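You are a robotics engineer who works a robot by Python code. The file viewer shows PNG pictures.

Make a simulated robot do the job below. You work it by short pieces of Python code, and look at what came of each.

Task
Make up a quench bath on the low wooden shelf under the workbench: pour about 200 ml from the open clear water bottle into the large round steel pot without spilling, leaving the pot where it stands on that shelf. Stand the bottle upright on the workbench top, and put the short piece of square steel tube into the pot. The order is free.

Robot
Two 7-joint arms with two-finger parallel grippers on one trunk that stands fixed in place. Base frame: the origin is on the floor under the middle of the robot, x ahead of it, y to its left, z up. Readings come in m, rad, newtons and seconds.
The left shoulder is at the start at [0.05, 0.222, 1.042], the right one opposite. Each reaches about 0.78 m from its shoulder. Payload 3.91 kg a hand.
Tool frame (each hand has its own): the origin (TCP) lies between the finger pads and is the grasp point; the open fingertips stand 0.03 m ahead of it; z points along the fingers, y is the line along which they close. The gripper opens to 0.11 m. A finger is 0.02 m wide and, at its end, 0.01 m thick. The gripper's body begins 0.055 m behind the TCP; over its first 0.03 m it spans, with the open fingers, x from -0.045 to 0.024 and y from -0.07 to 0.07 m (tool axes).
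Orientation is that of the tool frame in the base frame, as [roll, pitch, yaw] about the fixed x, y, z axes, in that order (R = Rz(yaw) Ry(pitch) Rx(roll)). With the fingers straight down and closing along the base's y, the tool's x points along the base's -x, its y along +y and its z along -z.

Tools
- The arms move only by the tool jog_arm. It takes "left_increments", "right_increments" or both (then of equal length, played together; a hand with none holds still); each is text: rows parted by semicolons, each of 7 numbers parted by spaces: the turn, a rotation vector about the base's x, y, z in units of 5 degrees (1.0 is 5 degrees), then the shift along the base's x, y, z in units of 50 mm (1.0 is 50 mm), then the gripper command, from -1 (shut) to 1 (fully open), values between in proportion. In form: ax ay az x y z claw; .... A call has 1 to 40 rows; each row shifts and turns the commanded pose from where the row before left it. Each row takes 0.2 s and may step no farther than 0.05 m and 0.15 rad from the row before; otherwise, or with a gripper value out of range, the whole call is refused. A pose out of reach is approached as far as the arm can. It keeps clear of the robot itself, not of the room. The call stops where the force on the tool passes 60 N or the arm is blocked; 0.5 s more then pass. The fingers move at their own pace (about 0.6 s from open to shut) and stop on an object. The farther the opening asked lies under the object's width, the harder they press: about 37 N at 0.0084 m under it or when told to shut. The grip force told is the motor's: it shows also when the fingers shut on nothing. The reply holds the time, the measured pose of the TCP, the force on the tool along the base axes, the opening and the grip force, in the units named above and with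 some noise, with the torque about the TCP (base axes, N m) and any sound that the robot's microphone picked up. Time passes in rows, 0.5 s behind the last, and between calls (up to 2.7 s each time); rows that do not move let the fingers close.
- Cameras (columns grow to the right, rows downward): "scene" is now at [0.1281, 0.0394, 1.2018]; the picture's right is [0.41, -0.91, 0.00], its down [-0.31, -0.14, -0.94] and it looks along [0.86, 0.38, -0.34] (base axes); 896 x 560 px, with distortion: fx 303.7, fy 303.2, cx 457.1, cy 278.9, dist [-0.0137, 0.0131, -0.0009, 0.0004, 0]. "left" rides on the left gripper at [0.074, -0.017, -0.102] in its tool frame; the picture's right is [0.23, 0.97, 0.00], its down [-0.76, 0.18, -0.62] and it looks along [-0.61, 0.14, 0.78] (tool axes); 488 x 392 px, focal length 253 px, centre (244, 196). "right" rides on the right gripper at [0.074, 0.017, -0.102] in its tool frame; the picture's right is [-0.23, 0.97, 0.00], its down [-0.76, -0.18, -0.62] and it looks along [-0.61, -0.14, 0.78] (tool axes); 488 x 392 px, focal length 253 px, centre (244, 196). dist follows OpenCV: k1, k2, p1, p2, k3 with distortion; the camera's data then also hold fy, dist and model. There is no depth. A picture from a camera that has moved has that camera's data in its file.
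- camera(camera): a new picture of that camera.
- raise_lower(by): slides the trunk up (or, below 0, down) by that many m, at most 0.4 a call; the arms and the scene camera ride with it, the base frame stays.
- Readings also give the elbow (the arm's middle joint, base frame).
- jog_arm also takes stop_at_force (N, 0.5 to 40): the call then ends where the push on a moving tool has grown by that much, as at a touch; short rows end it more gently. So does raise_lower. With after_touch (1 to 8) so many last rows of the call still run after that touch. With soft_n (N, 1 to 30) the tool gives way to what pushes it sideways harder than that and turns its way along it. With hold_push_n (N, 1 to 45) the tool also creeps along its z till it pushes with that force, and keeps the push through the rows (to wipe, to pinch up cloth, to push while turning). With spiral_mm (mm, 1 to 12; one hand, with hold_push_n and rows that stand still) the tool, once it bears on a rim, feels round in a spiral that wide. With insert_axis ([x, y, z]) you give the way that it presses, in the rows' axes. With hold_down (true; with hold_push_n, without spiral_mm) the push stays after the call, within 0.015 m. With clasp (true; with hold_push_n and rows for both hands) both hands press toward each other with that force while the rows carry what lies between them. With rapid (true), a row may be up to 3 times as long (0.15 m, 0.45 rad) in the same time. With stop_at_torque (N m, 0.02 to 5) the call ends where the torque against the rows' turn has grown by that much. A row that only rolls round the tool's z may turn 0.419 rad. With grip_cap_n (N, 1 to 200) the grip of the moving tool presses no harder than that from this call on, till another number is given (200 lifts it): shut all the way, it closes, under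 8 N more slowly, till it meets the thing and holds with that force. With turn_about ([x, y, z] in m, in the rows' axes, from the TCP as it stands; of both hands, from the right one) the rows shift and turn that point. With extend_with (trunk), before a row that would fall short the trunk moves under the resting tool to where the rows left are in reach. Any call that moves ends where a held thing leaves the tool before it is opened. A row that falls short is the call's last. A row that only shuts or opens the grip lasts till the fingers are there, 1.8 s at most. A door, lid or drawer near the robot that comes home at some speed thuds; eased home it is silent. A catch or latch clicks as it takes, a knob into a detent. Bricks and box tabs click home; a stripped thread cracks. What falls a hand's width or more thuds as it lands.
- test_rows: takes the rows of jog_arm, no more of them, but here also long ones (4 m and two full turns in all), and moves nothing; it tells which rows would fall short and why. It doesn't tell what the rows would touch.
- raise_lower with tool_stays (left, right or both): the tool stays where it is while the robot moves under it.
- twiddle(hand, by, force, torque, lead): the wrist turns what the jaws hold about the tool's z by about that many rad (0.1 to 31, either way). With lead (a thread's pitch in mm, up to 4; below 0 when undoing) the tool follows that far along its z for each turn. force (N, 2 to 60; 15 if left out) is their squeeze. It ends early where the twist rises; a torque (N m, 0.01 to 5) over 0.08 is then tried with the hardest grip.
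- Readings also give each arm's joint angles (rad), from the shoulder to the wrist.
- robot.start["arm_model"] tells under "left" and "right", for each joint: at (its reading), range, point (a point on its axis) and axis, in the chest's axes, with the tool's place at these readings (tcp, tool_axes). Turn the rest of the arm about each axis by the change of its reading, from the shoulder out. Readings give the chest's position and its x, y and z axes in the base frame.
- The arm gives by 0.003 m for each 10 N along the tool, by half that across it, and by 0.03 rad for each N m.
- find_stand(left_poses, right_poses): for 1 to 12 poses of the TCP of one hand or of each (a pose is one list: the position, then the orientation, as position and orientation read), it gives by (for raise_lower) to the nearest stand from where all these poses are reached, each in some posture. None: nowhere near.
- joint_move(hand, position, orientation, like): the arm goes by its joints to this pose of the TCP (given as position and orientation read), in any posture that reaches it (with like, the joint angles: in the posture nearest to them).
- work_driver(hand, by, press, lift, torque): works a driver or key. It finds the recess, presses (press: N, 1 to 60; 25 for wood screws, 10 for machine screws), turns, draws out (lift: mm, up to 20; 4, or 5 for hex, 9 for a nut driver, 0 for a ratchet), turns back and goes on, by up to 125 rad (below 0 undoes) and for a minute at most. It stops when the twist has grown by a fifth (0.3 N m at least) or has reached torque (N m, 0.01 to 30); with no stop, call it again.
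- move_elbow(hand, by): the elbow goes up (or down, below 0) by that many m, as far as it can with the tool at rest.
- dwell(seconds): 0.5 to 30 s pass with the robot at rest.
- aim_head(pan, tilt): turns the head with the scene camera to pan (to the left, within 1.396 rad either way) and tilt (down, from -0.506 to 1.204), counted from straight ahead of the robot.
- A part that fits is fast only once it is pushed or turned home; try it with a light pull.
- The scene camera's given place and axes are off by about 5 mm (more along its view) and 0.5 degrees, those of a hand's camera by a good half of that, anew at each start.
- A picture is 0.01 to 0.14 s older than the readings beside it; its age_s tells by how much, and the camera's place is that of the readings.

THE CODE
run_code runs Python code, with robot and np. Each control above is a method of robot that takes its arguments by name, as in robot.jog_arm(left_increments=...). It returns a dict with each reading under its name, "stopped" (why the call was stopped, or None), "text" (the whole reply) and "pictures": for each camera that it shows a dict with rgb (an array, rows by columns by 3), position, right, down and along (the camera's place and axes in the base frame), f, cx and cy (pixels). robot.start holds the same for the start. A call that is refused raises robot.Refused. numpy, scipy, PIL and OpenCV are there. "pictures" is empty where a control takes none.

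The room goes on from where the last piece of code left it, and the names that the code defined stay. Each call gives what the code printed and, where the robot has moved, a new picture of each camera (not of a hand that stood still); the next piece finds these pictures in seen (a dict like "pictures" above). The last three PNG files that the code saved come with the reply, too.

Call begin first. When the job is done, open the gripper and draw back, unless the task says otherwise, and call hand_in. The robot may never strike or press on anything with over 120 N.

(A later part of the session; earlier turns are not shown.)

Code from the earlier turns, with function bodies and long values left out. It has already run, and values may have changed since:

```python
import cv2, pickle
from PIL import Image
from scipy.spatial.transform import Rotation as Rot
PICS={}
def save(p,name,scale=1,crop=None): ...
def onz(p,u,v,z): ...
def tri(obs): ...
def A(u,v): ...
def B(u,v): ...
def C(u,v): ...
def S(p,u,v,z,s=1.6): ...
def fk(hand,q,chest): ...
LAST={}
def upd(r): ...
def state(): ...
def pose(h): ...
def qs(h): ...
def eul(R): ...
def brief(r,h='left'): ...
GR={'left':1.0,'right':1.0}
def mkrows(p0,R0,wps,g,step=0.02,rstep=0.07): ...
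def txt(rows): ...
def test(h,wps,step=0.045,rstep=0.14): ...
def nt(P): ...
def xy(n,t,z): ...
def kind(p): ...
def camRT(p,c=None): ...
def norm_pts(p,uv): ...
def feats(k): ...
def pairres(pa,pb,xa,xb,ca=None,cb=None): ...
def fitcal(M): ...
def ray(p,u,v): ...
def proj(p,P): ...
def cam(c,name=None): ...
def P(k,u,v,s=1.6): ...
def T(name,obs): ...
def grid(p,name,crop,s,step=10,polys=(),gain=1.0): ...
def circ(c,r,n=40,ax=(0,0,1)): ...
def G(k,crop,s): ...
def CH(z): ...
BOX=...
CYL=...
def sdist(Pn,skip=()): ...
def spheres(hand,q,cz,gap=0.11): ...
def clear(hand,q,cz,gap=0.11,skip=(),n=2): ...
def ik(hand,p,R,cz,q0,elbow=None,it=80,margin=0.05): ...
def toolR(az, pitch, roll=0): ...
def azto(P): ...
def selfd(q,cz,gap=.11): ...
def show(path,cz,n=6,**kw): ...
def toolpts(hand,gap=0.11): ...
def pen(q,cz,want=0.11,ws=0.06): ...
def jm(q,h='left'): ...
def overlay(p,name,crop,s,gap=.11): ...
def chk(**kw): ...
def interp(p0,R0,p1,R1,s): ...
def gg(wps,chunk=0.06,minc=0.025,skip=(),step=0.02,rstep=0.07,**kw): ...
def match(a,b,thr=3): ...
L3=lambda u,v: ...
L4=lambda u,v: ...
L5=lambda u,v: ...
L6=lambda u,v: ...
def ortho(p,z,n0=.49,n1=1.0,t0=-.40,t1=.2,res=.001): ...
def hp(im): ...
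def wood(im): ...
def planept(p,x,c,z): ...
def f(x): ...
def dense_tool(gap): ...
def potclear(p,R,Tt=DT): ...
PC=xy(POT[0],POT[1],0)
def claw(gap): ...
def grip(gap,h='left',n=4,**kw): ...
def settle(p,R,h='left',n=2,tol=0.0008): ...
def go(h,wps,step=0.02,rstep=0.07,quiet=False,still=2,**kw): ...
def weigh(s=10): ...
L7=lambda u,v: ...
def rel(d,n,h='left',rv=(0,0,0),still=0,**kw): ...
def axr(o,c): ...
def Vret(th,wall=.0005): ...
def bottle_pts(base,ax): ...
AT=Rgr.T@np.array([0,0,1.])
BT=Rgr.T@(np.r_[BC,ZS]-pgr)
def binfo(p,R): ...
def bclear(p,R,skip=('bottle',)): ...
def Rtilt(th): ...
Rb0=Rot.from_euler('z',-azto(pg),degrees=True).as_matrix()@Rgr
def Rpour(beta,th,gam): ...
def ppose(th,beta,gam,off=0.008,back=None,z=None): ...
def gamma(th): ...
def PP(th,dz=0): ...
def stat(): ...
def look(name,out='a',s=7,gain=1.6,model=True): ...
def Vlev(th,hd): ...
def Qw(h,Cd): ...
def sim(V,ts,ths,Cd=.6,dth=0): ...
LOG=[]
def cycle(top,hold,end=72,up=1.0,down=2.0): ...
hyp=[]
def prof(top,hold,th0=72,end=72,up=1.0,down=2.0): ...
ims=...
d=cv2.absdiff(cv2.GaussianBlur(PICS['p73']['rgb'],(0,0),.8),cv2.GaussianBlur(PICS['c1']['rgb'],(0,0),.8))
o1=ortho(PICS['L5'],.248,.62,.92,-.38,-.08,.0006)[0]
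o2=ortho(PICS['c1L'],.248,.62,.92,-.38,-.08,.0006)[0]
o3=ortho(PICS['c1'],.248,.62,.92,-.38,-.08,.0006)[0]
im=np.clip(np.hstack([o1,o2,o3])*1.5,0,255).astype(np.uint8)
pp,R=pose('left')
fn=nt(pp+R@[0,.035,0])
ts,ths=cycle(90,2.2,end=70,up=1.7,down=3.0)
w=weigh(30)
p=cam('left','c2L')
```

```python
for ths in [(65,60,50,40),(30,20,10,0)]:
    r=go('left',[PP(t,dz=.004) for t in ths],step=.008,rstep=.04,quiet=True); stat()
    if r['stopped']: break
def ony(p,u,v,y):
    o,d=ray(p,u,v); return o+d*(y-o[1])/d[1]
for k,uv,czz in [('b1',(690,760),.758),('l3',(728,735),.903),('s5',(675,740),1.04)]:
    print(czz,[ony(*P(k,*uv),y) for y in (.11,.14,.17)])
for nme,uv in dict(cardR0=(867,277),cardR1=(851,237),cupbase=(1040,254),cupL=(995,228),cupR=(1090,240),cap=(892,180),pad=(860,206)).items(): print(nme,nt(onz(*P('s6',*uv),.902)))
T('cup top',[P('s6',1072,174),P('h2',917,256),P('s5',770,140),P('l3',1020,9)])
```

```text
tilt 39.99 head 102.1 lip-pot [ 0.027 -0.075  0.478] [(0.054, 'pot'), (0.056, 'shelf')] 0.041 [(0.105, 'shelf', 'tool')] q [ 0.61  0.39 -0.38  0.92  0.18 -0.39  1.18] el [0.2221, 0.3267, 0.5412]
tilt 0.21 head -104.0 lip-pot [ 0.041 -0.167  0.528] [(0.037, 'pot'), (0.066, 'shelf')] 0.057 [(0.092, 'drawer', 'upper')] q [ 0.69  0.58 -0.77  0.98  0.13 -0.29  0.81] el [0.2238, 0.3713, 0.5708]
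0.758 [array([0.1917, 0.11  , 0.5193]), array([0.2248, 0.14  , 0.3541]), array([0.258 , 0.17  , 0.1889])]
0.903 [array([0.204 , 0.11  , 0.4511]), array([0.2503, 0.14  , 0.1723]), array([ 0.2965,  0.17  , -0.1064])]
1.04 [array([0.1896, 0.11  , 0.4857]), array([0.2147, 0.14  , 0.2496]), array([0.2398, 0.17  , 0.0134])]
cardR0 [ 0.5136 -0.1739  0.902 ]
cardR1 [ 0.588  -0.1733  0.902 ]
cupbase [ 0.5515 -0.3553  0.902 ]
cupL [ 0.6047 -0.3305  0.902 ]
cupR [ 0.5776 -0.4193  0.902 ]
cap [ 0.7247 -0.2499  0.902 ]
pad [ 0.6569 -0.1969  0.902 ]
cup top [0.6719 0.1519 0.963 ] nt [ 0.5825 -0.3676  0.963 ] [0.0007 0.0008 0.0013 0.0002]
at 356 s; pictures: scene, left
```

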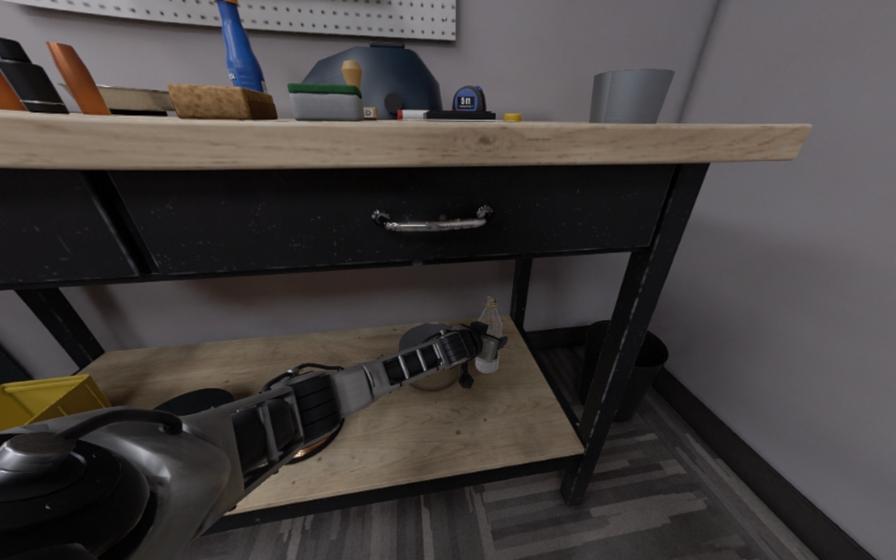

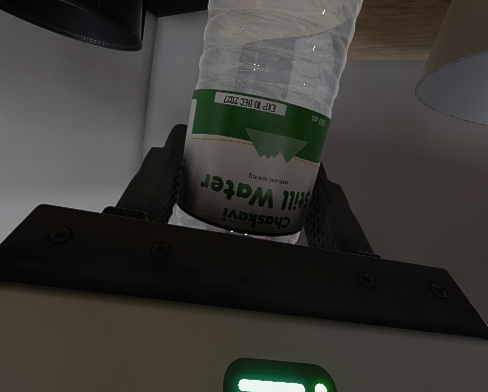

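```python
del CYL['bottle']; CYL['cup']=(.587,-.372,.044,.9,.967)
BOX['items']=([.48,-.04,.9],[1.08,.3,.95]); BOX['pad']=([.64,-.27,.9],[1.08,0,.925])
def Rup(az): return Rot.from_euler('z',az,degrees=True).as_matrix()@Rb0
q=qs('left')
for czz,P_,az,el in [(.758,(.63,-.24,.44),-5,(.15,.38,.53)),(.86,(.63,-.24,.54),-5,(.15,.38,.63)),(.86,(.48,-.28,.50),-18,(.12,.35,.6)),(.96,(.48,-.28,.60),-18,(.12,.35,.7)),(.96,(.34,-.38,.60),-35,(.14,.31,.69)),(1.1,(.34,-.38,.74),-35,(.14,.31,.83)),(1.24,(.34,-.38,.88),-35,(.14,.31,.97)),(1.24,(.34,-.38,1.05),-35,(.2,.33,1.03)),(1.24,(.55,-.245,1.05),-15,(.15,.42,1.05)),(1.24,(.55,-.245,.998),-15,(.15,.42,1.05))]:
    p=xy(*P_); q,e=ik('left',p,Rup(az),czz,q,elbow=np.array(el))
    print(czz,P_,np.round(q,2),round(e,4),np.round(fk('left',q,CH(czz))[2][3],2),clear('left',q,czz,.062),bclear(p,Rup(az)),selfd(q,czz,.062))
```

```text
0.758 (0.63, -0.24, 0.44) [ 0.4   0.57 -0.49  1.45  0.21 -0.52  0.52] 0.0 [0.17 0.37 0.53] [(0.12, 'pot', 'tool'), (0.129, 'shelf', 'tool')] [(0.094, 'shelf'), (0.103, 'pot')] (0.142, 0.353)
0.86 (0.63, -0.24, 0.54) [ 0.4   0.56 -0.49  1.45  0.21 -0.51  0.51] 0.0 [0.17 0.37 0.63] [(0.059, 'drawer', 'fore'), (0.098, 'handle', 'fore')] [(0.086, 'drawer'), (0.144, 'pot')] (0.142, 0.353)
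0.86 (0.48, -0.28, 0.5) [ 0.23  0.46 -0.62  1.64 -0.01 -0.5   0.58] 0.0 [0.13 0.35 0.6 ] [(0.079, 'leg', 'tool'), (0.122, 'drawer', 'upper')] [(0.087, 'leg'), (0.126, 'drawer')] (0.082, 0.35)
0.96 (0.48, -0.28, 0.6) [ 0.23  0.46 -0.62  1.64 -0.01 -0.5   0.58] 0.0 [0.13 0.35 0.7 ] [(0.05, 'drawer', 'fore'), (0.06, 'handle', 'fore')] [(0.026, 'drawer'), (0.087, 'leg')] (0.082, 0.35)
0.96 (0.34, -0.38, 0.6) [ 0.37  0.24 -0.88  1.53  0.02 -0.51  0.47] 0.0 [0.17 0.28 0.69] [(0.098, 'drawer', 'upper'), (0.099, 'handle', 'upper')] [(0.114, 'leg'), (0.136, 'drawer')] (0.03, 0.326)
1.1 (0.34, -0.38, 0.74) [ 0.37  0.24 -0.88  1.53  0.02 -0.51  0.47] 0.0 [0.17 0.28 0.83] [(0.045, 'top', 'upper'), (0.071, 'handle', 'fore')] [(0.082, 'top'), (0.114, 'drawer')] (0.03, 0.326)
1.24 (0.34, -0.38, 0.88) [ 0.37  0.24 -0.88  1.53  0.02 -0.51  0.47] 0.0 [0.17 0.28 0.97] [(0.051, 'top', 'tool'), (0.086, 'items', 'upper')] [(0.064, 'top'), (0.114, 'drawer')] (0.03, 0.326)
1.24 (0.34, -0.38, 1.05) [ 0.67  0.33 -0.92  1.92  0.25 -1.    0.55] 0.0 [0.24 0.3  1.02] [(0.041, 'items', 'upper'), (0.052, 'top', 'upper')] [(0.086, 'top'), (0.15, 'drawer')] (0.082, 0.241)
1.24 (0.55, -0.245, 1.05) [ 0.47  0.75 -0.51  1.94  0.44 -0.86  0.5 ] 0.0 [0.17 0.42 1.05] [(0.037, 'items', 'upper'), (0.05, 'items3', 'tool')] [(0.051, 'top'), (0.055, 'cup')] (0.159, 0.318)
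1.24 (0.55, -0.245, 0.998) [ 0.43  0.77 -0.62  1.86  0.32 -0.7   0.61] 0.0 [0.16 0.42 1.05] [(0.034, 'top', 'tool'), (0.038, 'items', 'upper')] [(-0.001, 'top'), (0.039, 'drawer')] (0.158, 0.339)
at 356 s; pictures: none, as the robot has not moved
```

```python
def gb(P_,az,**kw):
    p=xy(*P_); t_=test('left',[(p,Rup(az))],step=.03)['text']
    if 'every row' not in t_: print(t_); return False
    ok=gg([(p,Rup(az))],step=.012,rstep=.04,**kw); print('  bottle',bclear(*pose('left')),round(binfo(*pose('left'))[0],1)); return ok
ok=gb((.63,-.24,.43),-5)
if ok:
    q=qs('left'); c=clear('left',q,.858,.062); print(c)
    if c[0][0]>.04:
        r=upd(robot.raise_lower(by=0.10)); brief(r); chk()
        if not r['stopped']: ok=gb((.48,-.28,.50),-18)
upd(robot.aim_head(pan=0.55,tilt=0.75))
p=cam('scene','after1'); c=proj(p,PC+[0,0,.3])[0].astype(int); grid(p,'a',(c[0]-80,c[1]-45,c[0]+100,c[1]+75),8,step=0,gain=1.7)
```

```text
[ 0.675 -0.235  0.422] [ 0.6   0.65 -0.77  1.23  0.09 -0.39  0.87] el [0.42 0.14 0.56] [(0.083, 'pot', 'tool'), (0.099, 'drawer', 'upper')] 0.0018 0.7585
[ 0.63  -0.241  0.43 ] [ 0.51  0.68 -0.75  1.42  0.06 -0.47  0.88] el [0.41 0.16 0.56] [(0.109, 'drawer', 'upper'), (0.115, 'pot', 'tool')] 0.001 0.7585
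t 358.9 stop None pos [0.6158, 0.2751, 0.4303] ori [-3.128, 1.134, 3.065] F [-0.7, 0.3, -1.5] T [-0.01, 0.04, 0.0] gap 0.0612 17.3 q [0.513, 0.681, -0.75, 1.419, 0.056, -0.468, 0.883] elb [0.1787, 0.3986, 0.5555] chest 0.7585
   ["left joints allow a turn about the tool's z of: [5.585, -2.443]", 'stops so far: 1']
  bottle [(0.085, 'shelf'), (0.103, 'pot')] 0.2
[(0.035, 'drawer', 'upper'), (0.09, 'top', 'upper')]
at 360 s; pictures: scene, left, a.png
```

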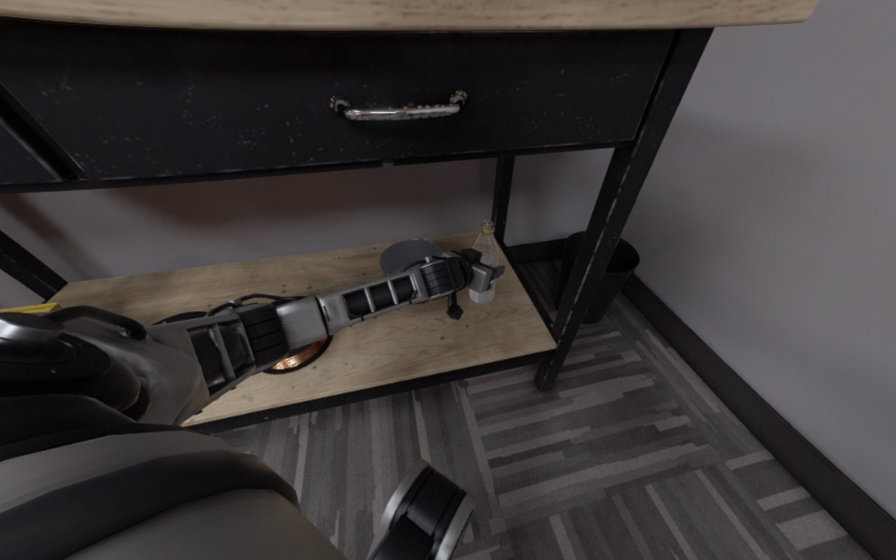

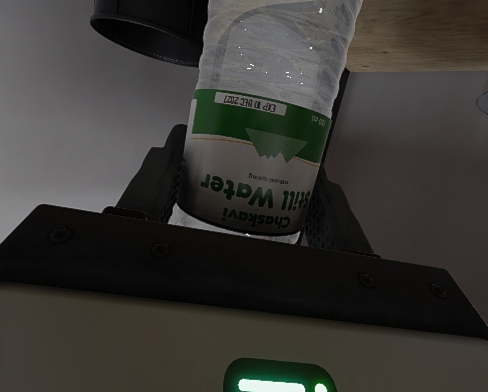

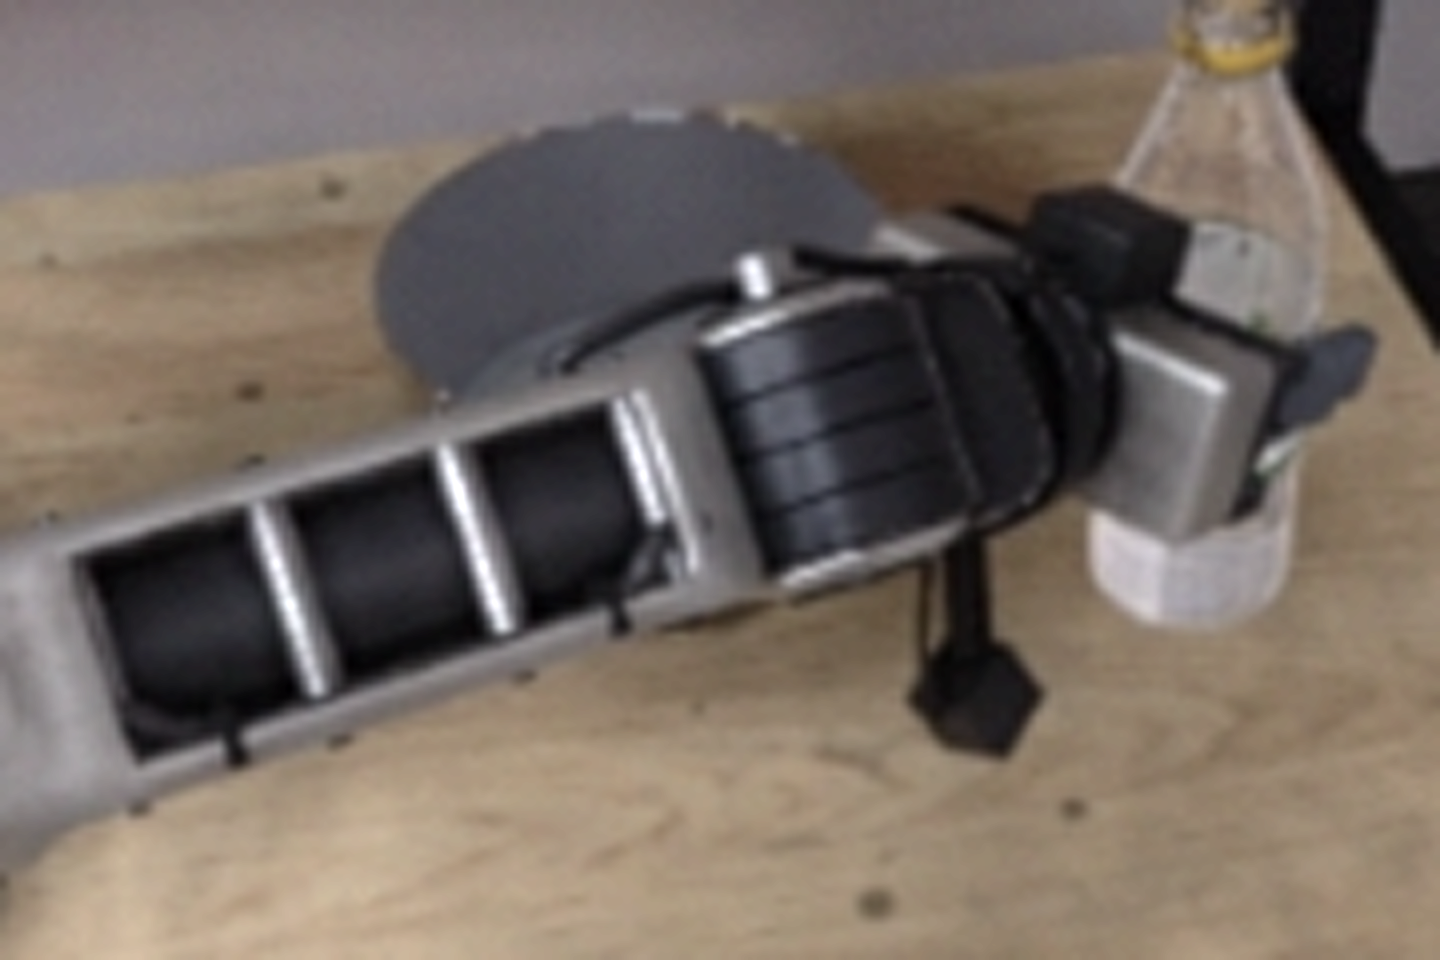

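```python
def rise(by,minc=.04):
    q=qs('left'); cz=LAST['chest position'][2]; p,R=pose('left')
    cs=[min(clear('left',q,cz+d,.062)[0],bclear(p+[0,0,d],R)[0]) for d in np.linspace(0,by,9)]; print('rise',min(cs))
    if min(cs)[0]<minc: return False
    r=upd(robot.raise_lower(by=by)); brief(r); chk(); return not r['stopped']
ok=gb((.54,-.26,.44),-12)
if ok: ok=rise(0.09)
if ok: ok=gb((.44,-.30,.50),-22)
p=cam('scene','after1'); c=proj(p,PC+[0,0,.3])[0].astype(int); grid(p,'a',(c[0]-80,c[1]-45,c[0]+100,c[1]+75),8,step=0,gain=1.7)
```

```text
[ 0.584 -0.25   0.435] [ 0.45  0.68 -0.75  1.56  0.02 -0.53  0.88] el [0.4  0.16 0.55] [(0.109, 'leg', 'tool'), (0.118, 'drawer', 'upper')] 0.0014 0.7585
[ 0.54  -0.262  0.439] [ 0.43  0.68 -0.79  1.67 -0.01 -0.59  0.9 ] el [0.4  0.17 0.54] [(0.092, 'leg', 'tool'), (0.121, 'drawer', 'upper')] 0.0021 0.7586
t 362.6 stop None pos [0.5668, 0.1966, 0.4388] ori [-3.134, 1.134, 2.938] F [0.1, 0.0, -2.3] T [-0.05, 0.0, -0.03] gap 0.0612 17.3 q [0.428, 0.679, -0.787, 1.674, -0.009, -0.592, 0.895] elb [0.1636, 0.3977, 0.5437] chest 0.7586
   ["left joints allow a turn about the tool's z of: [5.411, -1.396]", 'stops so far: 1']
  bottle [(0.093, 'shelf'), (0.105, 'leg')] 0.1
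rise (0.059, 'drawer', 'upper')
t 364.2 stop None pos [0.5654, 0.1972, 0.5279] ori [-3.134, 1.134, 2.938] F [-0.2, -0.2, -1.6] T [0.03, 0.0, 0.0] gap 0.0612 17.2 q [0.431, 0.681, -0.792, 1.67, -0.014, -0.588, 0.904] elb [0.1617, 0.4015, 0.6351] chest 0.8487
   ['stops so far: 1']
   clear [(0.058, 'drawer', 'upper'), (0.092, 'leg', 'tool')]
[ 0.491 -0.281  0.516] [ 0.4   0.62 -0.83  1.7  -0.06 -0.58  0.87] el [0.38 0.16 0.62] [(0.075, 'leg', 'tool'), (0.077, 'drawer', 'upper')] 0.0031 0.8488
[ 0.44  -0.298  0.497] [ 0.35  0.54 -0.87  1.7  -0.13 -0.56  0.85] el [0.36 0.15 0.6 ] [(0.085, 'leg', 'tool'), (0.098, 'drawer', 'upper')] 0.0034 0.8488
t 367.5 stop None pos [0.5222, 0.1002, 0.497] ori [-3.13, 1.135, 2.768] F [0.5, -0.1, -3.4] T [0.01, 0.0, -0.01] gap 0.0612 16.8 q [0.354, 0.539, -0.866, 1.7, -0.129, -0.56, 0.848] elb [0.153, 0.3612, 0.6049] chest 0.8488
   ["left joints allow a turn about the tool's z of: [5.411, -1.396]", 'stops so far: 1']
  bottle [(0.078, 'leg'), (0.133, 'drawer')] 0.2
at 368 s; pictures: scene, right, left, a.png
```

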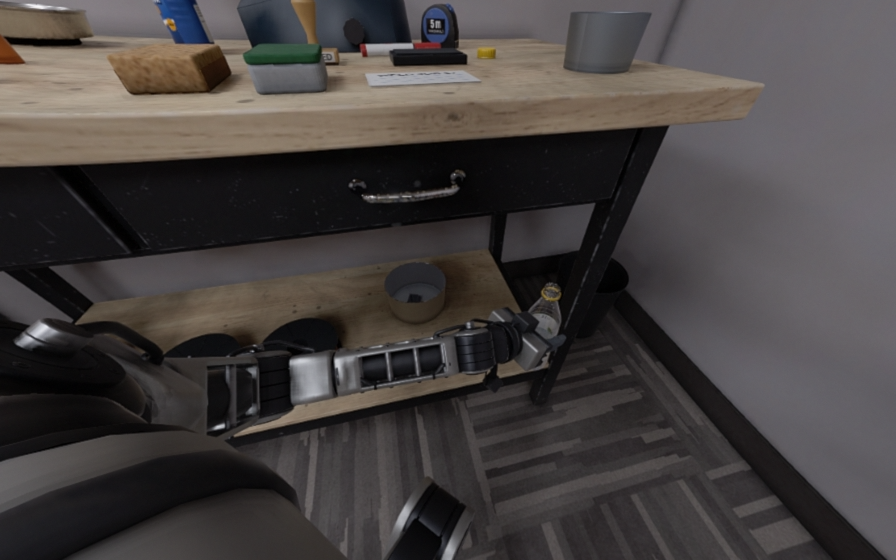

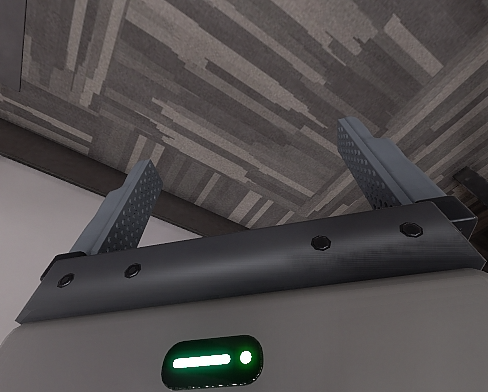

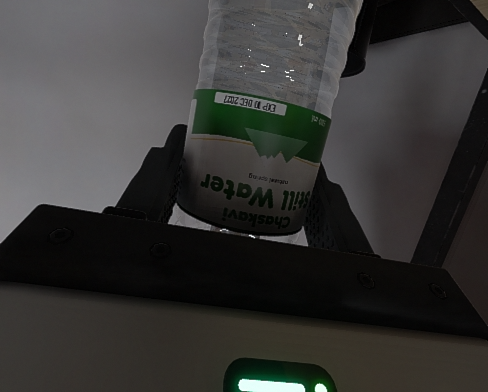

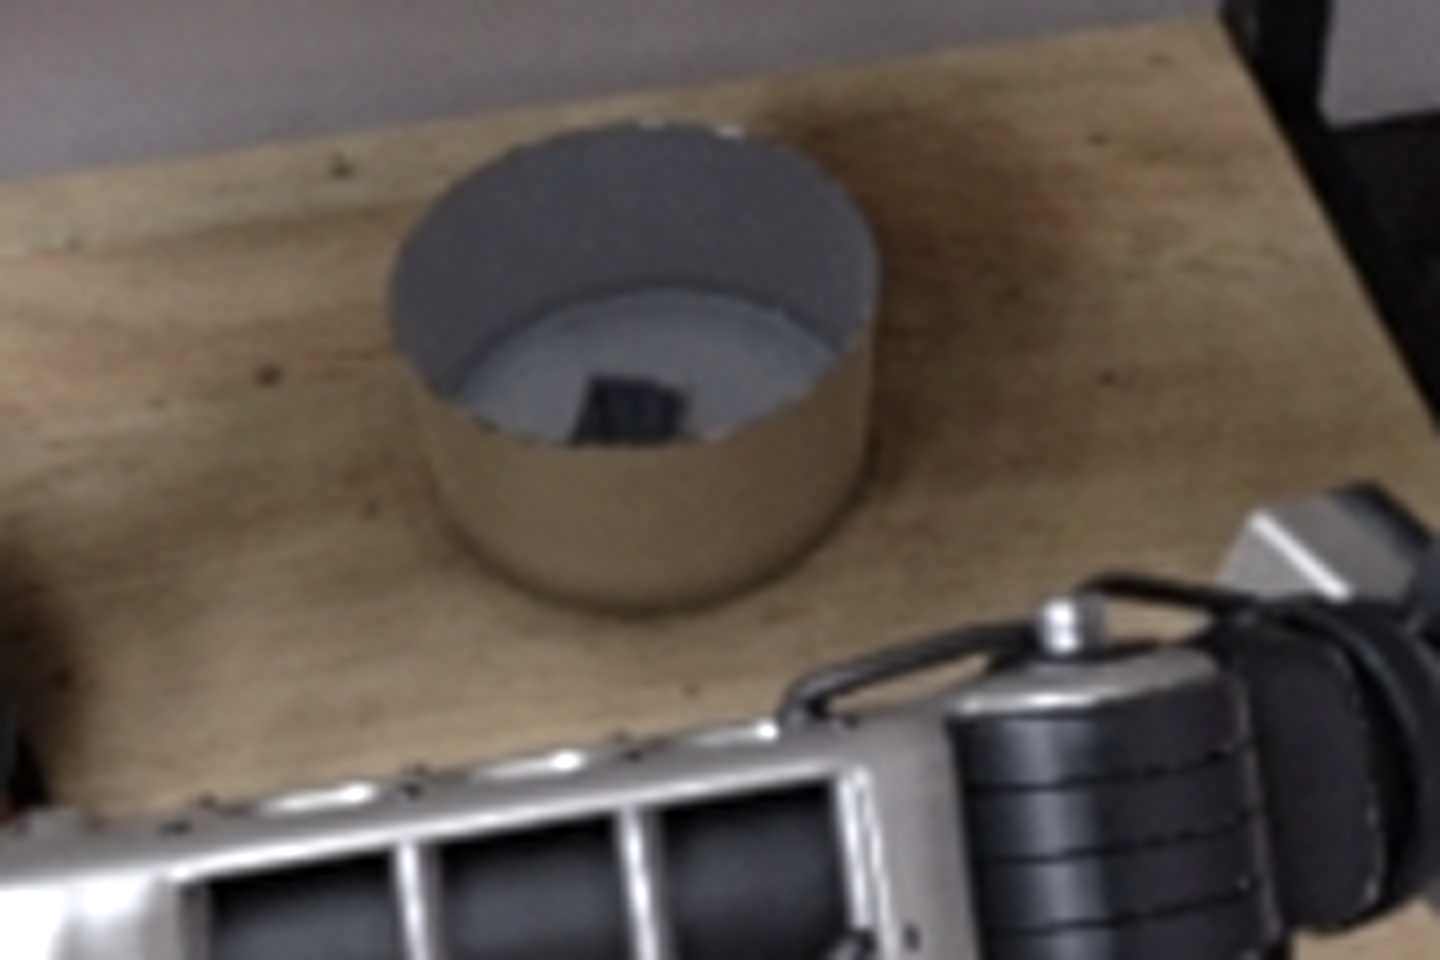

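```python
ok=rise(0.08)
if ok: ok=gb((.34,-.37,.57),-35)
q=qs('left'); cz=LAST['chest position'][2]
print([clear('left',q,cz+d,.062,n=1) for d in np.arange(0,.32,.04)])
```

```text
rise (0.054, 'drawer', 'upper')
t 369.1 stop None pos [0.5222, 0.1, 0.5776] ori [-3.126, 1.134, 2.769] F [0.3, -0.1, -1.5] T [-0.01, -0.02, 0.04] gap 0.0612 17.2 q [0.358, 0.539, -0.873, 1.696, -0.134, -0.56, 0.859] elb [0.1579, 0.3603, 0.6861] chest 0.9281
   ['stops so far: 1']
   clear [(0.054, 'drawer', 'upper'), (0.076, 'handle', 'fore')]
[ 0.406 -0.322  0.575] [ 0.38  0.48 -0.92  1.67 -0.13 -0.55  0.81] el [0.36 0.13 0.68] [(0.062, 'drawer', 'upper'), (0.068, 'leg', 'tool')] 0.0005 0.9281
[ 0.375 -0.345  0.574] [ 0.43  0.42 -0.99  1.63 -0.1  -0.53  0.77] el [0.35 0.11 0.68] [(0.065, 'drawer', 'upper'), (0.073, 'leg', 'tool')] 0.0023 0.9281
[ 0.339 -0.372  0.569] [ 0.46  0.34 -1.05  1.57 -0.09 -0.52  0.75] el [0.35 0.08 0.67] [(0.073, 'drawer', 'upper'), (0.087, 'handle', 'upper')] 0.0024 0.9281
t 373.0 stop None pos [0.5024, -0.0234, 0.5692] ori [-3.126, 1.133, 2.547] F [-0.6, 0.4, -1.9] T [-0.01, 0.03, 0.02] gap 0.0612 17.1 q [0.463, 0.34, -1.047, 1.573, -0.094, -0.522, 0.75] elb [0.1859, 0.3059, 0.6741] chest 0.9281
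   ["left joints allow a turn about the tool's z of: [5.411, -1.222]", 'stops so far: 1']
  bottle [(0.116, 'leg'), (0.146, 'drawer')] 0.2
[[(0.073, 'drawer', 'upper')], [(0.061, 'drawer', 'upper')], [(0.049, 'handle', 'fore')], [(0.03, 'top', 'upper')], [(0.012, 'top', 'upper')], [(0.008, 'top', 'upper')], [(0.009, 'top', 'upper')], [(0.024, 'top', 'upper')]]
at 373 s; pictures: scene, right, left
```

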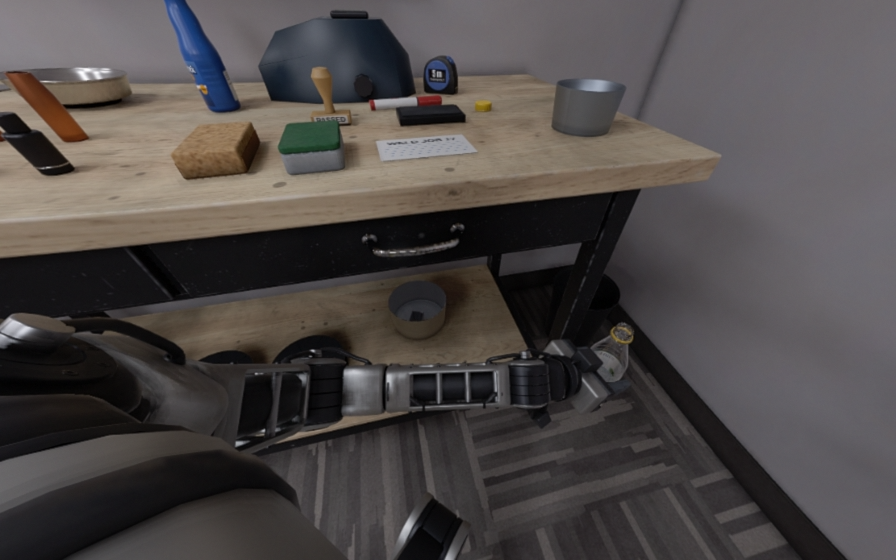

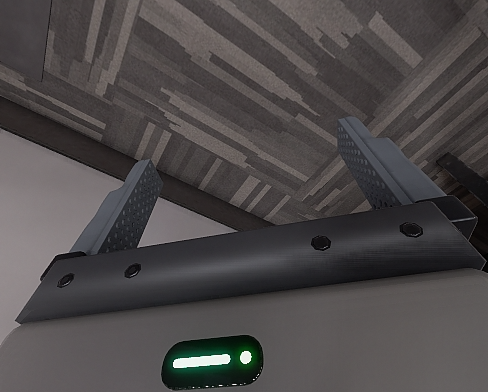

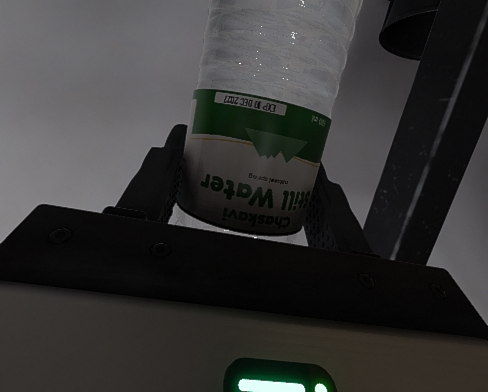

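```python
r=upd(robot.move_elbow(hand='left',by=-0.02)); brief(r); print(nt(LAST['left_elbow']),selfd(qs('left'),LAST['chest position'][2]))
ok=not r['stopped']
if ok: ok=rise(0.15,minc=.035)
if ok: ok=rise(min(0.16,LAST['trunk travel left (down, up)'][1]),minc=.035)
```

```text
t 373.9 stop None pos [0.5028, -0.0231, 0.5695] ori [-3.128, 1.134, 2.544] F [-0.9, 1.1, -3.1] T [0.0, -0.01, 0.01] gap 0.0612 17.2 q [0.36, 0.272, -0.894, 1.571, 0.002, -0.515, 0.503] elb [0.1659, 0.2862, 0.6603] chest 0.9284
   ['stops so far: 1']
[0.3197 0.0851 0.6603] (0.033, 0.328)
rise (0.048, 'top', 'upper')
t 376.2 stop None pos [0.5003, -0.0234, 0.7185] ori [-3.124, 1.135, 2.548] F [0.7, 1.0, -1.7] T [0.02, 0.0, 0.0] gap 0.0612 17.2 q [0.36, 0.271, -0.895, 1.567, -0.003, -0.513, 0.508] elb [0.1615, 0.2889, 0.8092] chest 1.0782
   ['stops so far: 1']
   clear [(0.048, 'top', 'upper'), (0.069, 'handle', 'fore')]
rise (0.037, 'top', 'upper')
t 378.7 stop None pos [0.5022, -0.0214, 0.8787] ori [-3.126, 1.135, 2.548] F [-0.5, -1.1, -2.5] T [-0.01, 0.04, 0.01] gap 0.0612 17.0 q [0.36, 0.271, -0.894, 1.569, 0.0, -0.515, 0.503] elb [0.1646, 0.2872, 0.9683] chest 1.2378
   ['stops so far: 1']
   clear [(0.051, 'top', 'tool'), (0.081, 'items', 'upper')]
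at 379 s; pictures: scene, right, left
```

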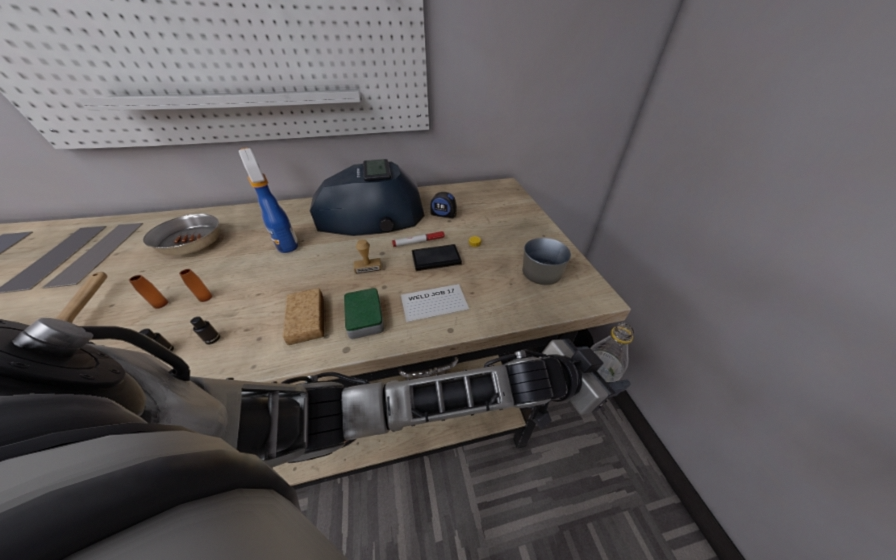

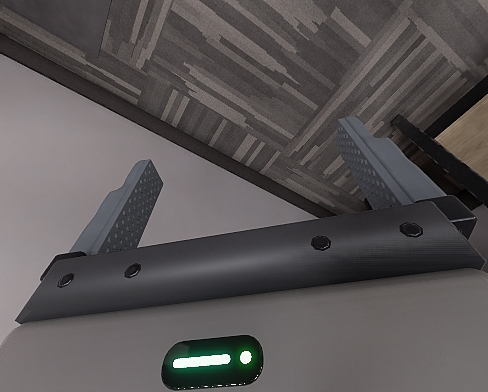

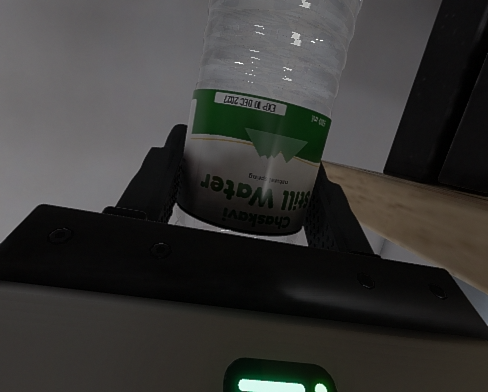

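```python
ok=gb((.335,-.375,1.06),-35)
if ok:
    if LAST['left_elbow'][2]<1.07: r=upd(robot.move_elbow(hand='left',by=1.08-LAST['left_elbow'][2])); brief(r); chk()
    ok=gb((.45,-.28,1.06),-22)
if ok: ok=gb((.55,-.25,1.04),-15)
p=cam('scene','top1'); pp,R=pose('left'); c=proj(p,pp)[0].astype(int)
grid(p,'a',(c[0]-150,c[1]-110,c[0]+150,c[1]+120),4.5,step=0,gain=1.3,polys=[circ(xy(.55,-.25,.902),.032,30)]+[circ(pp+R@(BT+AT*z),r_,16,R@AT) for z,r_ in [(0,.027),(.198,.0165)]])
```

```text
[ 0.337 -0.372  0.924] [ 0.4   0.3  -0.89  1.7   0.06 -0.66  0.49] el [0.33 0.08 0.97] [(0.048, 'top', 'upper'), (0.07, 'items', 'upper')] 0.002 1.2378
[ 0.337 -0.372  0.969] [ 0.46  0.31 -0.88  1.81  0.13 -0.79  0.48] el [0.35 0.08 0.99] [(0.044, 'top', 'upper'), (0.059, 'items', 'upper')] 0.0006 1.2378
[ 0.339 -0.374  1.014] [ 0.54  0.31 -0.86  1.89  0.2  -0.92  0.46] el [0.36 0.07 1.  ] [(0.043, 'top', 'upper'), (0.049, 'items', 'upper')] 0.0025 1.2378
[ 0.335 -0.376  1.061] [ 0.62  0.28 -0.83  1.96  0.25 -1.06  0.46] el [0.37 0.04 1.01] [(0.047, 'items', 'upper'), (0.047, 'top', 'upper')] 0.0017 1.2378
t 384.0 stop None pos [0.5029, -0.0295, 1.0608] ori [3.137, 1.131, 2.522] F [0.7, -0.5, -1.5] T [0.0, 0.02, -0.01] gap 0.0612 17.5 q [0.618, 0.279, -0.833, 1.957, 0.248, -1.065, 0.461] elb [0.2279, 0.2911, 1.0102] chest 1.2378
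   ["left joints allow a turn about the tool's z of: [5.585, -1.222]", 'stops so far: 1']
  bottle [(0.097, 'top'), (0.161, 'drawer')] 0.3
t 385.0 stop None pos [0.503, -0.0296, 1.0613] ori [3.136, 1.134, 2.525] F [0.2, 1.0, -2.5] T [-0.02, -0.03, -0.01] gap 0.0612 16.9 q [0.922, 0.459, -1.185, 1.955, 0.262, -0.974, 0.857] elb [0.2732, 0.3387, 1.0795] chest 1.24
   ['stops so far: 1']
   clear [(0.058, 'items', 'upper'), (0.098, 'top', 'upper')]
[ 0.373 -0.343  1.061] [ 0.89  0.59 -1.15  2.03  0.26 -0.98  0.89] el [0.45 0.08 1.08] [(0.059, 'items', 'upper'), (0.103, 'top', 'upper')] 0.0017 1.2402
[ 0.411 -0.314  1.059] [ 0.84  0.7  -1.09  2.07  0.24 -0.96  0.92] el [0.45 0.12 1.09] [(0.061, 'items', 'upper'), (0.106, 'top', 'upper')] 0.0026 1.2402
[ 0.45  -0.28   1.059] [ 0.83  0.84 -1.06  2.11  0.28 -0.92  0.96] el [0.46 0.15 1.1 ] [(0.074, 'items', 'upper'), (0.104, 'items2', 'upper')] 0.0012 1.2384
t 389.5 stop None pos [0.5165, 0.1203, 1.0588] ori [-3.129, 1.135, 2.762] F [-0.5, 0.2, -2.3] T [-0.03, 0.01, -0.01] gap 0.0612 17.0 q [0.827, 0.841, -1.061, 2.11, 0.278, -0.918, 0.955] elb [0.2139, 0.4306, 1.1016] chest 1.2384
   ["left joints allow a turn about the tool's z of: [5.236, -3.142]", 'stops so far: 1']
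  bottle [(0.06, 'top'), (0.087, 'cup')] 0.2
[ 0.5   -0.264  1.051] [ 0.8   0.92 -1.02  2.03  0.3  -0.83  0.95] el [0.46 0.18 1.11] [(0.082, 'items', 'upper'), (0.089, 'top', 'tool')] 0.0021 1.2384
[ 0.548 -0.25   1.041] [ 0.8   0.96 -1.    1.92  0.34 -0.73  0.92] el [0.45 0.19 1.12] [(0.051, 'items3', 'tool'), (0.077, 'top', 'tool')] 0.002 1.2384
t 392.5 stop None pos [0.5648, 0.2108, 1.0412] ori [3.142, 1.131, 2.876] F [0.2, 0.3, -1.9] T [-0.03, 0.01, -0.02] gap 0.0612 16.7 q [0.798, 0.955, -1.004, 1.916, 0.339, -0.73, 0.923] elb [0.1891, 0.4534, 1.1178] chest 1.2384
   ["left joints allow a turn about the tool's z of: [5.236, -3.491]", 'stops so far: 1']
  bottle [(0.042, 'top'), (0.05, 'cup')] 0.2
at 393 s; pictures: scene, left, a.png
```

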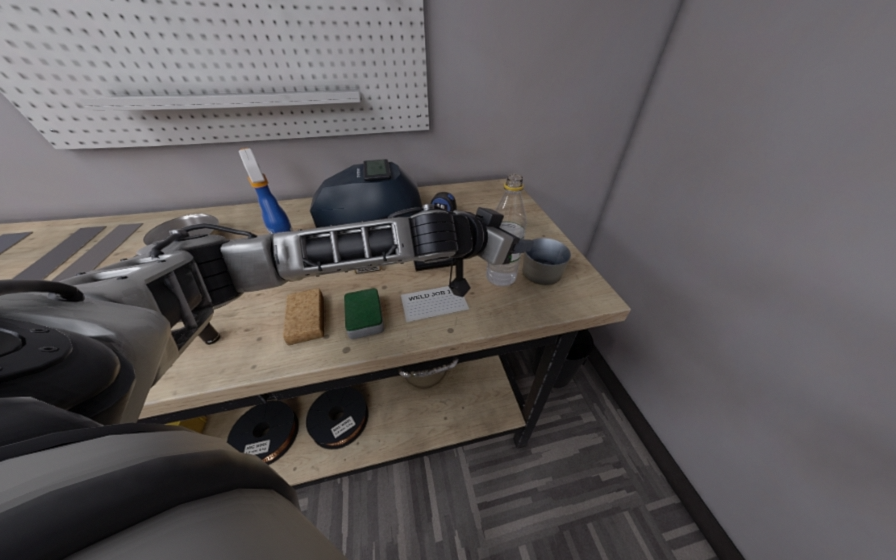

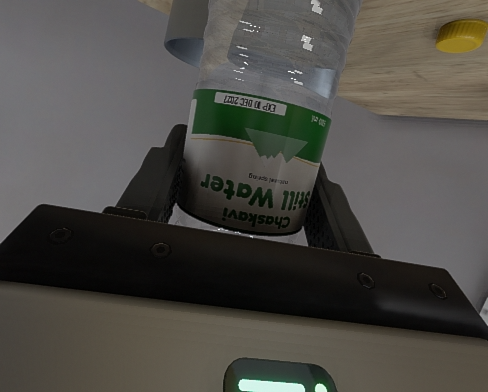

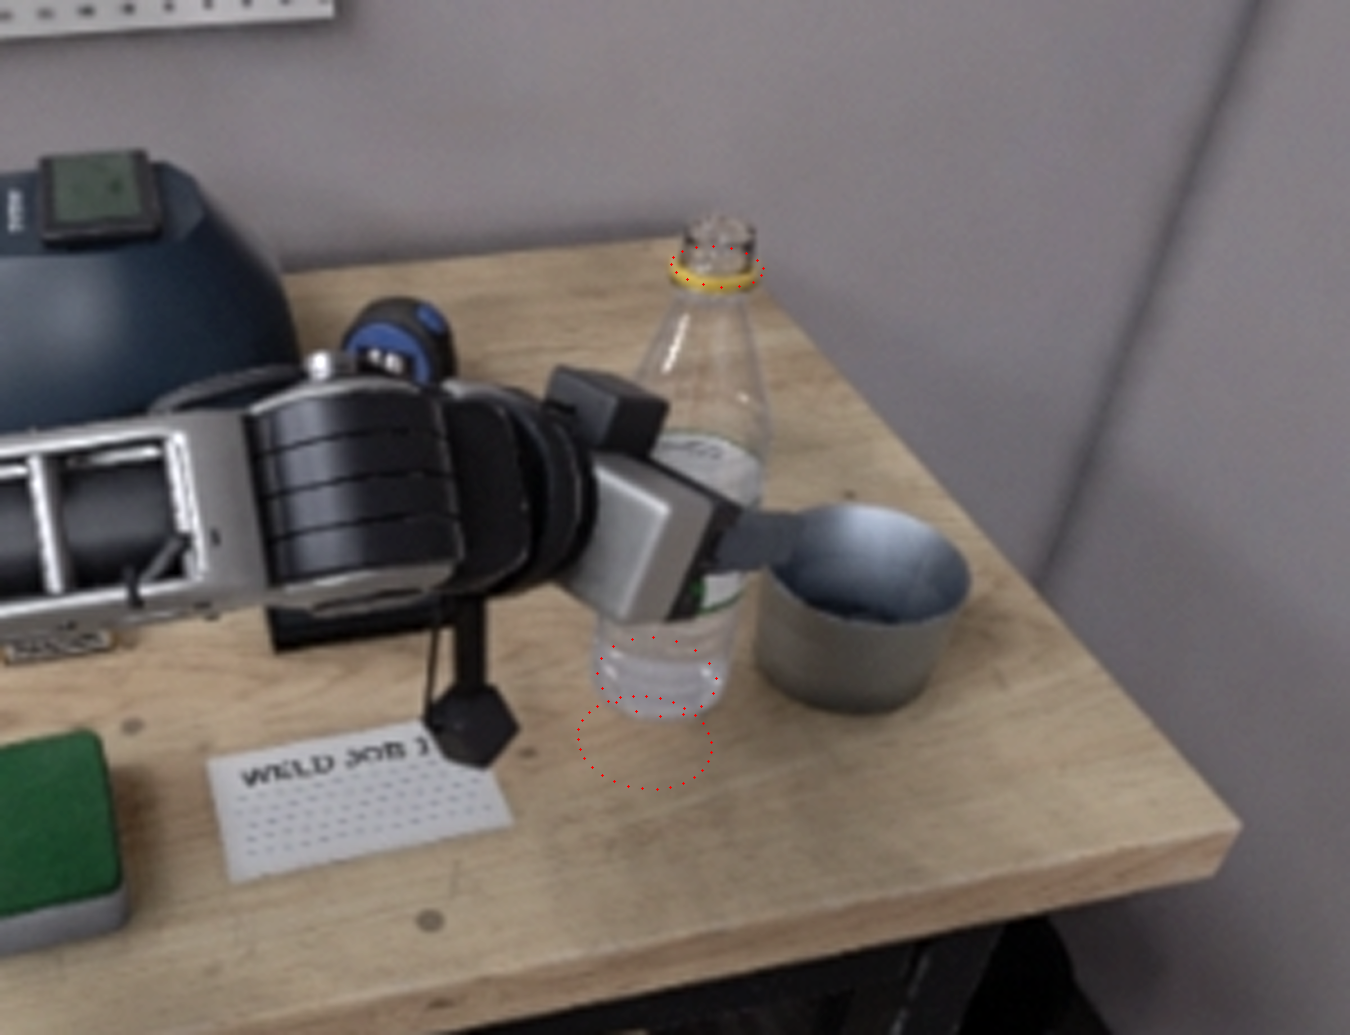

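```python
w=weigh(30); print('poured ml',(4.12-w)/9.81*1000)
r=rel([0,0,-.030],6,stop_at_force=3); stat()
if not r['stopped']: r=rel([0,0,-.020],14,stop_at_force=2.5)
stat(); weigh(2)
```

```text
mean F [0.01, 0.01, -2.23] gap 0.0612 16.9
poured ml 192.66055045871562
t 424.1 stop None pos [0.565, 0.212, 1.0085] ori [3.142, 1.131, 2.876] F [-0.4, 0.8, -2.2] T [-0.01, 0.02, 0.02] gap 0.0612 17.0 q [0.74, 0.93, -1.019, 1.862, 0.243, -0.667, 0.97] elb [0.1856, 0.4517, 1.1041] chest 1.2391
   ["left joints allow a turn about the tool's z of: [5.236, -3.491]", 'stops so far: 1']
tilt 0.19 head -67.8 lip-pot [-0.06  -0.301  1.125] [(0.01, 'top'), (0.05, 'drawer')] 0.655 [(0.046, 'top', 'tool')] q [ 0.74  0.93 -1.02  1.86  0.24 -0.67  0.97] el [0.1856, 0.4517, 1.1041]
t 426.8 stop stopped in row 11 (left hand): the force on the tool changed by as much as was asked; the commanded pose now lies on the row's line, as far along as the tool got pos [0.5653, 0.2116, 0.9986] ori [3.14, 1.13, 2.876] F [0.3, -0.2, 0.8] T [0.01, 0.02, 0.02] gap 0.0612 17.2 q [0.714, 0.92, -1.014, 1.843, 0.215, -0.648, 0.977] elb [0.1844, 0.4491, 1.0999] chest 1.2391
   ["left joints allow a turn about the tool's z of: [5.236, -3.491]", 'stops so far: 1', "stopped in row 11 (left hand): the force on the tool changed by as much as was asked; the commanded pose now lies on the row's line, as far along as the tool got"]
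tilt 0.26 head -64.3 lip-pot [-0.059 -0.301  1.115] [(-0.0, 'top'), (0.04, 'drawer')] 0.646 [(0.035, 'top', 'tool')] q [ 0.71  0.92 -1.01  1.84  0.22 -0.65  0.98] el [0.1844, 0.4491, 1.0999]
mean F [0.17, -0.05, 0.34] gap 0.0612 16.9
at 429 s; pictures: scene, left
```

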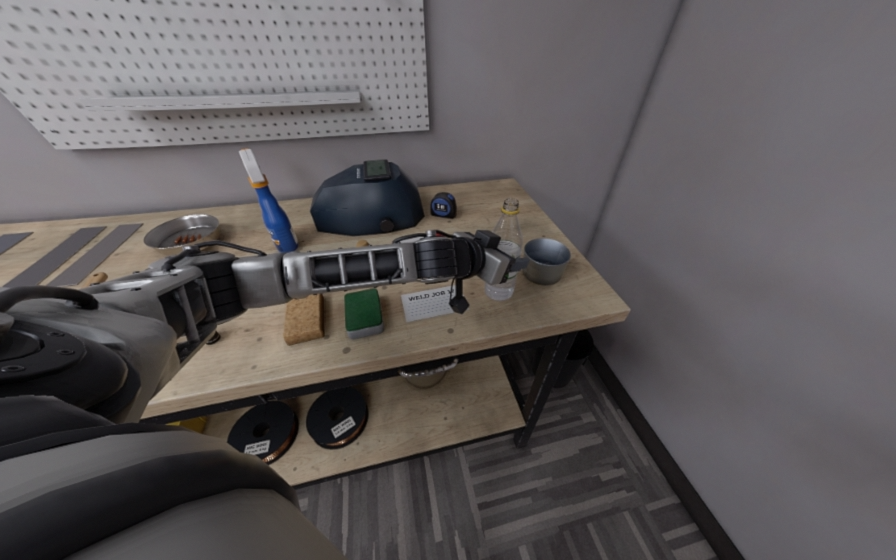

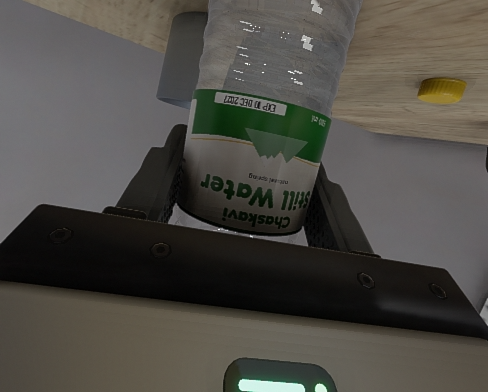

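```python
pp,R=pose('left'); bb=nt(pp+R@BT); print(bb)
rows=[[0]*6+[claw(g)] for g in (0.058,0.062,0.066,0.07,0.078,0.09,0.10,0.11,0.11,0.11)]
r=upd(robot.jog_arm(left_increments=txt(rows))); GR['left']=1.0; brief(r)
hdv=np.array([np.cos(np.radians(-15)),np.sin(np.radians(-15)),0])
tgt=pp-hdv*.085+[0,0,.035]
t_=test('left',[(tgt,R)],step=.01)['text']; print(t_)
if 'every row' in t_ and LAST['left_finger_gap']>.1:
    r=go('left',[(tgt,R)],step=.007,stop_at_force=4); chk()
CYL['bottle']=(bb[0],bb[1],.033,.9,1.118)
p=cam('left','E1'); grid(p,'a',(100,0,400,250),4.5,step=20,gain=1.3,polys=bottle_pts(xy(bb[0],bb[1],.902),[0,0,1]))
```

```text
[ 0.5501 -0.2507  0.9019]
t 431.7 stop None pos [0.5653, 0.2116, 0.9985] ori [3.14, 1.128, 2.876] F [0.3, -0.1, 0.5] T [0.0, -0.01, -0.04] gap 0.1097 0.0 q [0.716, 0.918, -1.016, 1.843, 0.215, -0.649, 0.977] elb [0.1856, 0.4462, 1.1008] chest 1.2391
   ["left joints allow a turn about the tool's z of: [5.236, -3.491]", 'stops so far: 1']
every row is in reach
t 435.9 stop None pos [0.4838, 0.2353, 1.0322] ori [3.138, 1.128, 2.874] F [0.0, 0.3, 0.4] T [0.03, -0.03, 0.02] gap 0.1097 0.0 q [0.553, 1.197, -0.913, 2.203, 0.169, -0.721, 1.122] elb [0.1268, 0.4944, 1.1396] chest 1.2391
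   ["left joints allow a turn about the tool's z of: [4.887, -3.316]", 'stops so far: 1']
   clear [(0.048, 'items', 'tool'), (0.07, 'top', 'tool')]
at 436 s; pictures: scene, left, a.png
```

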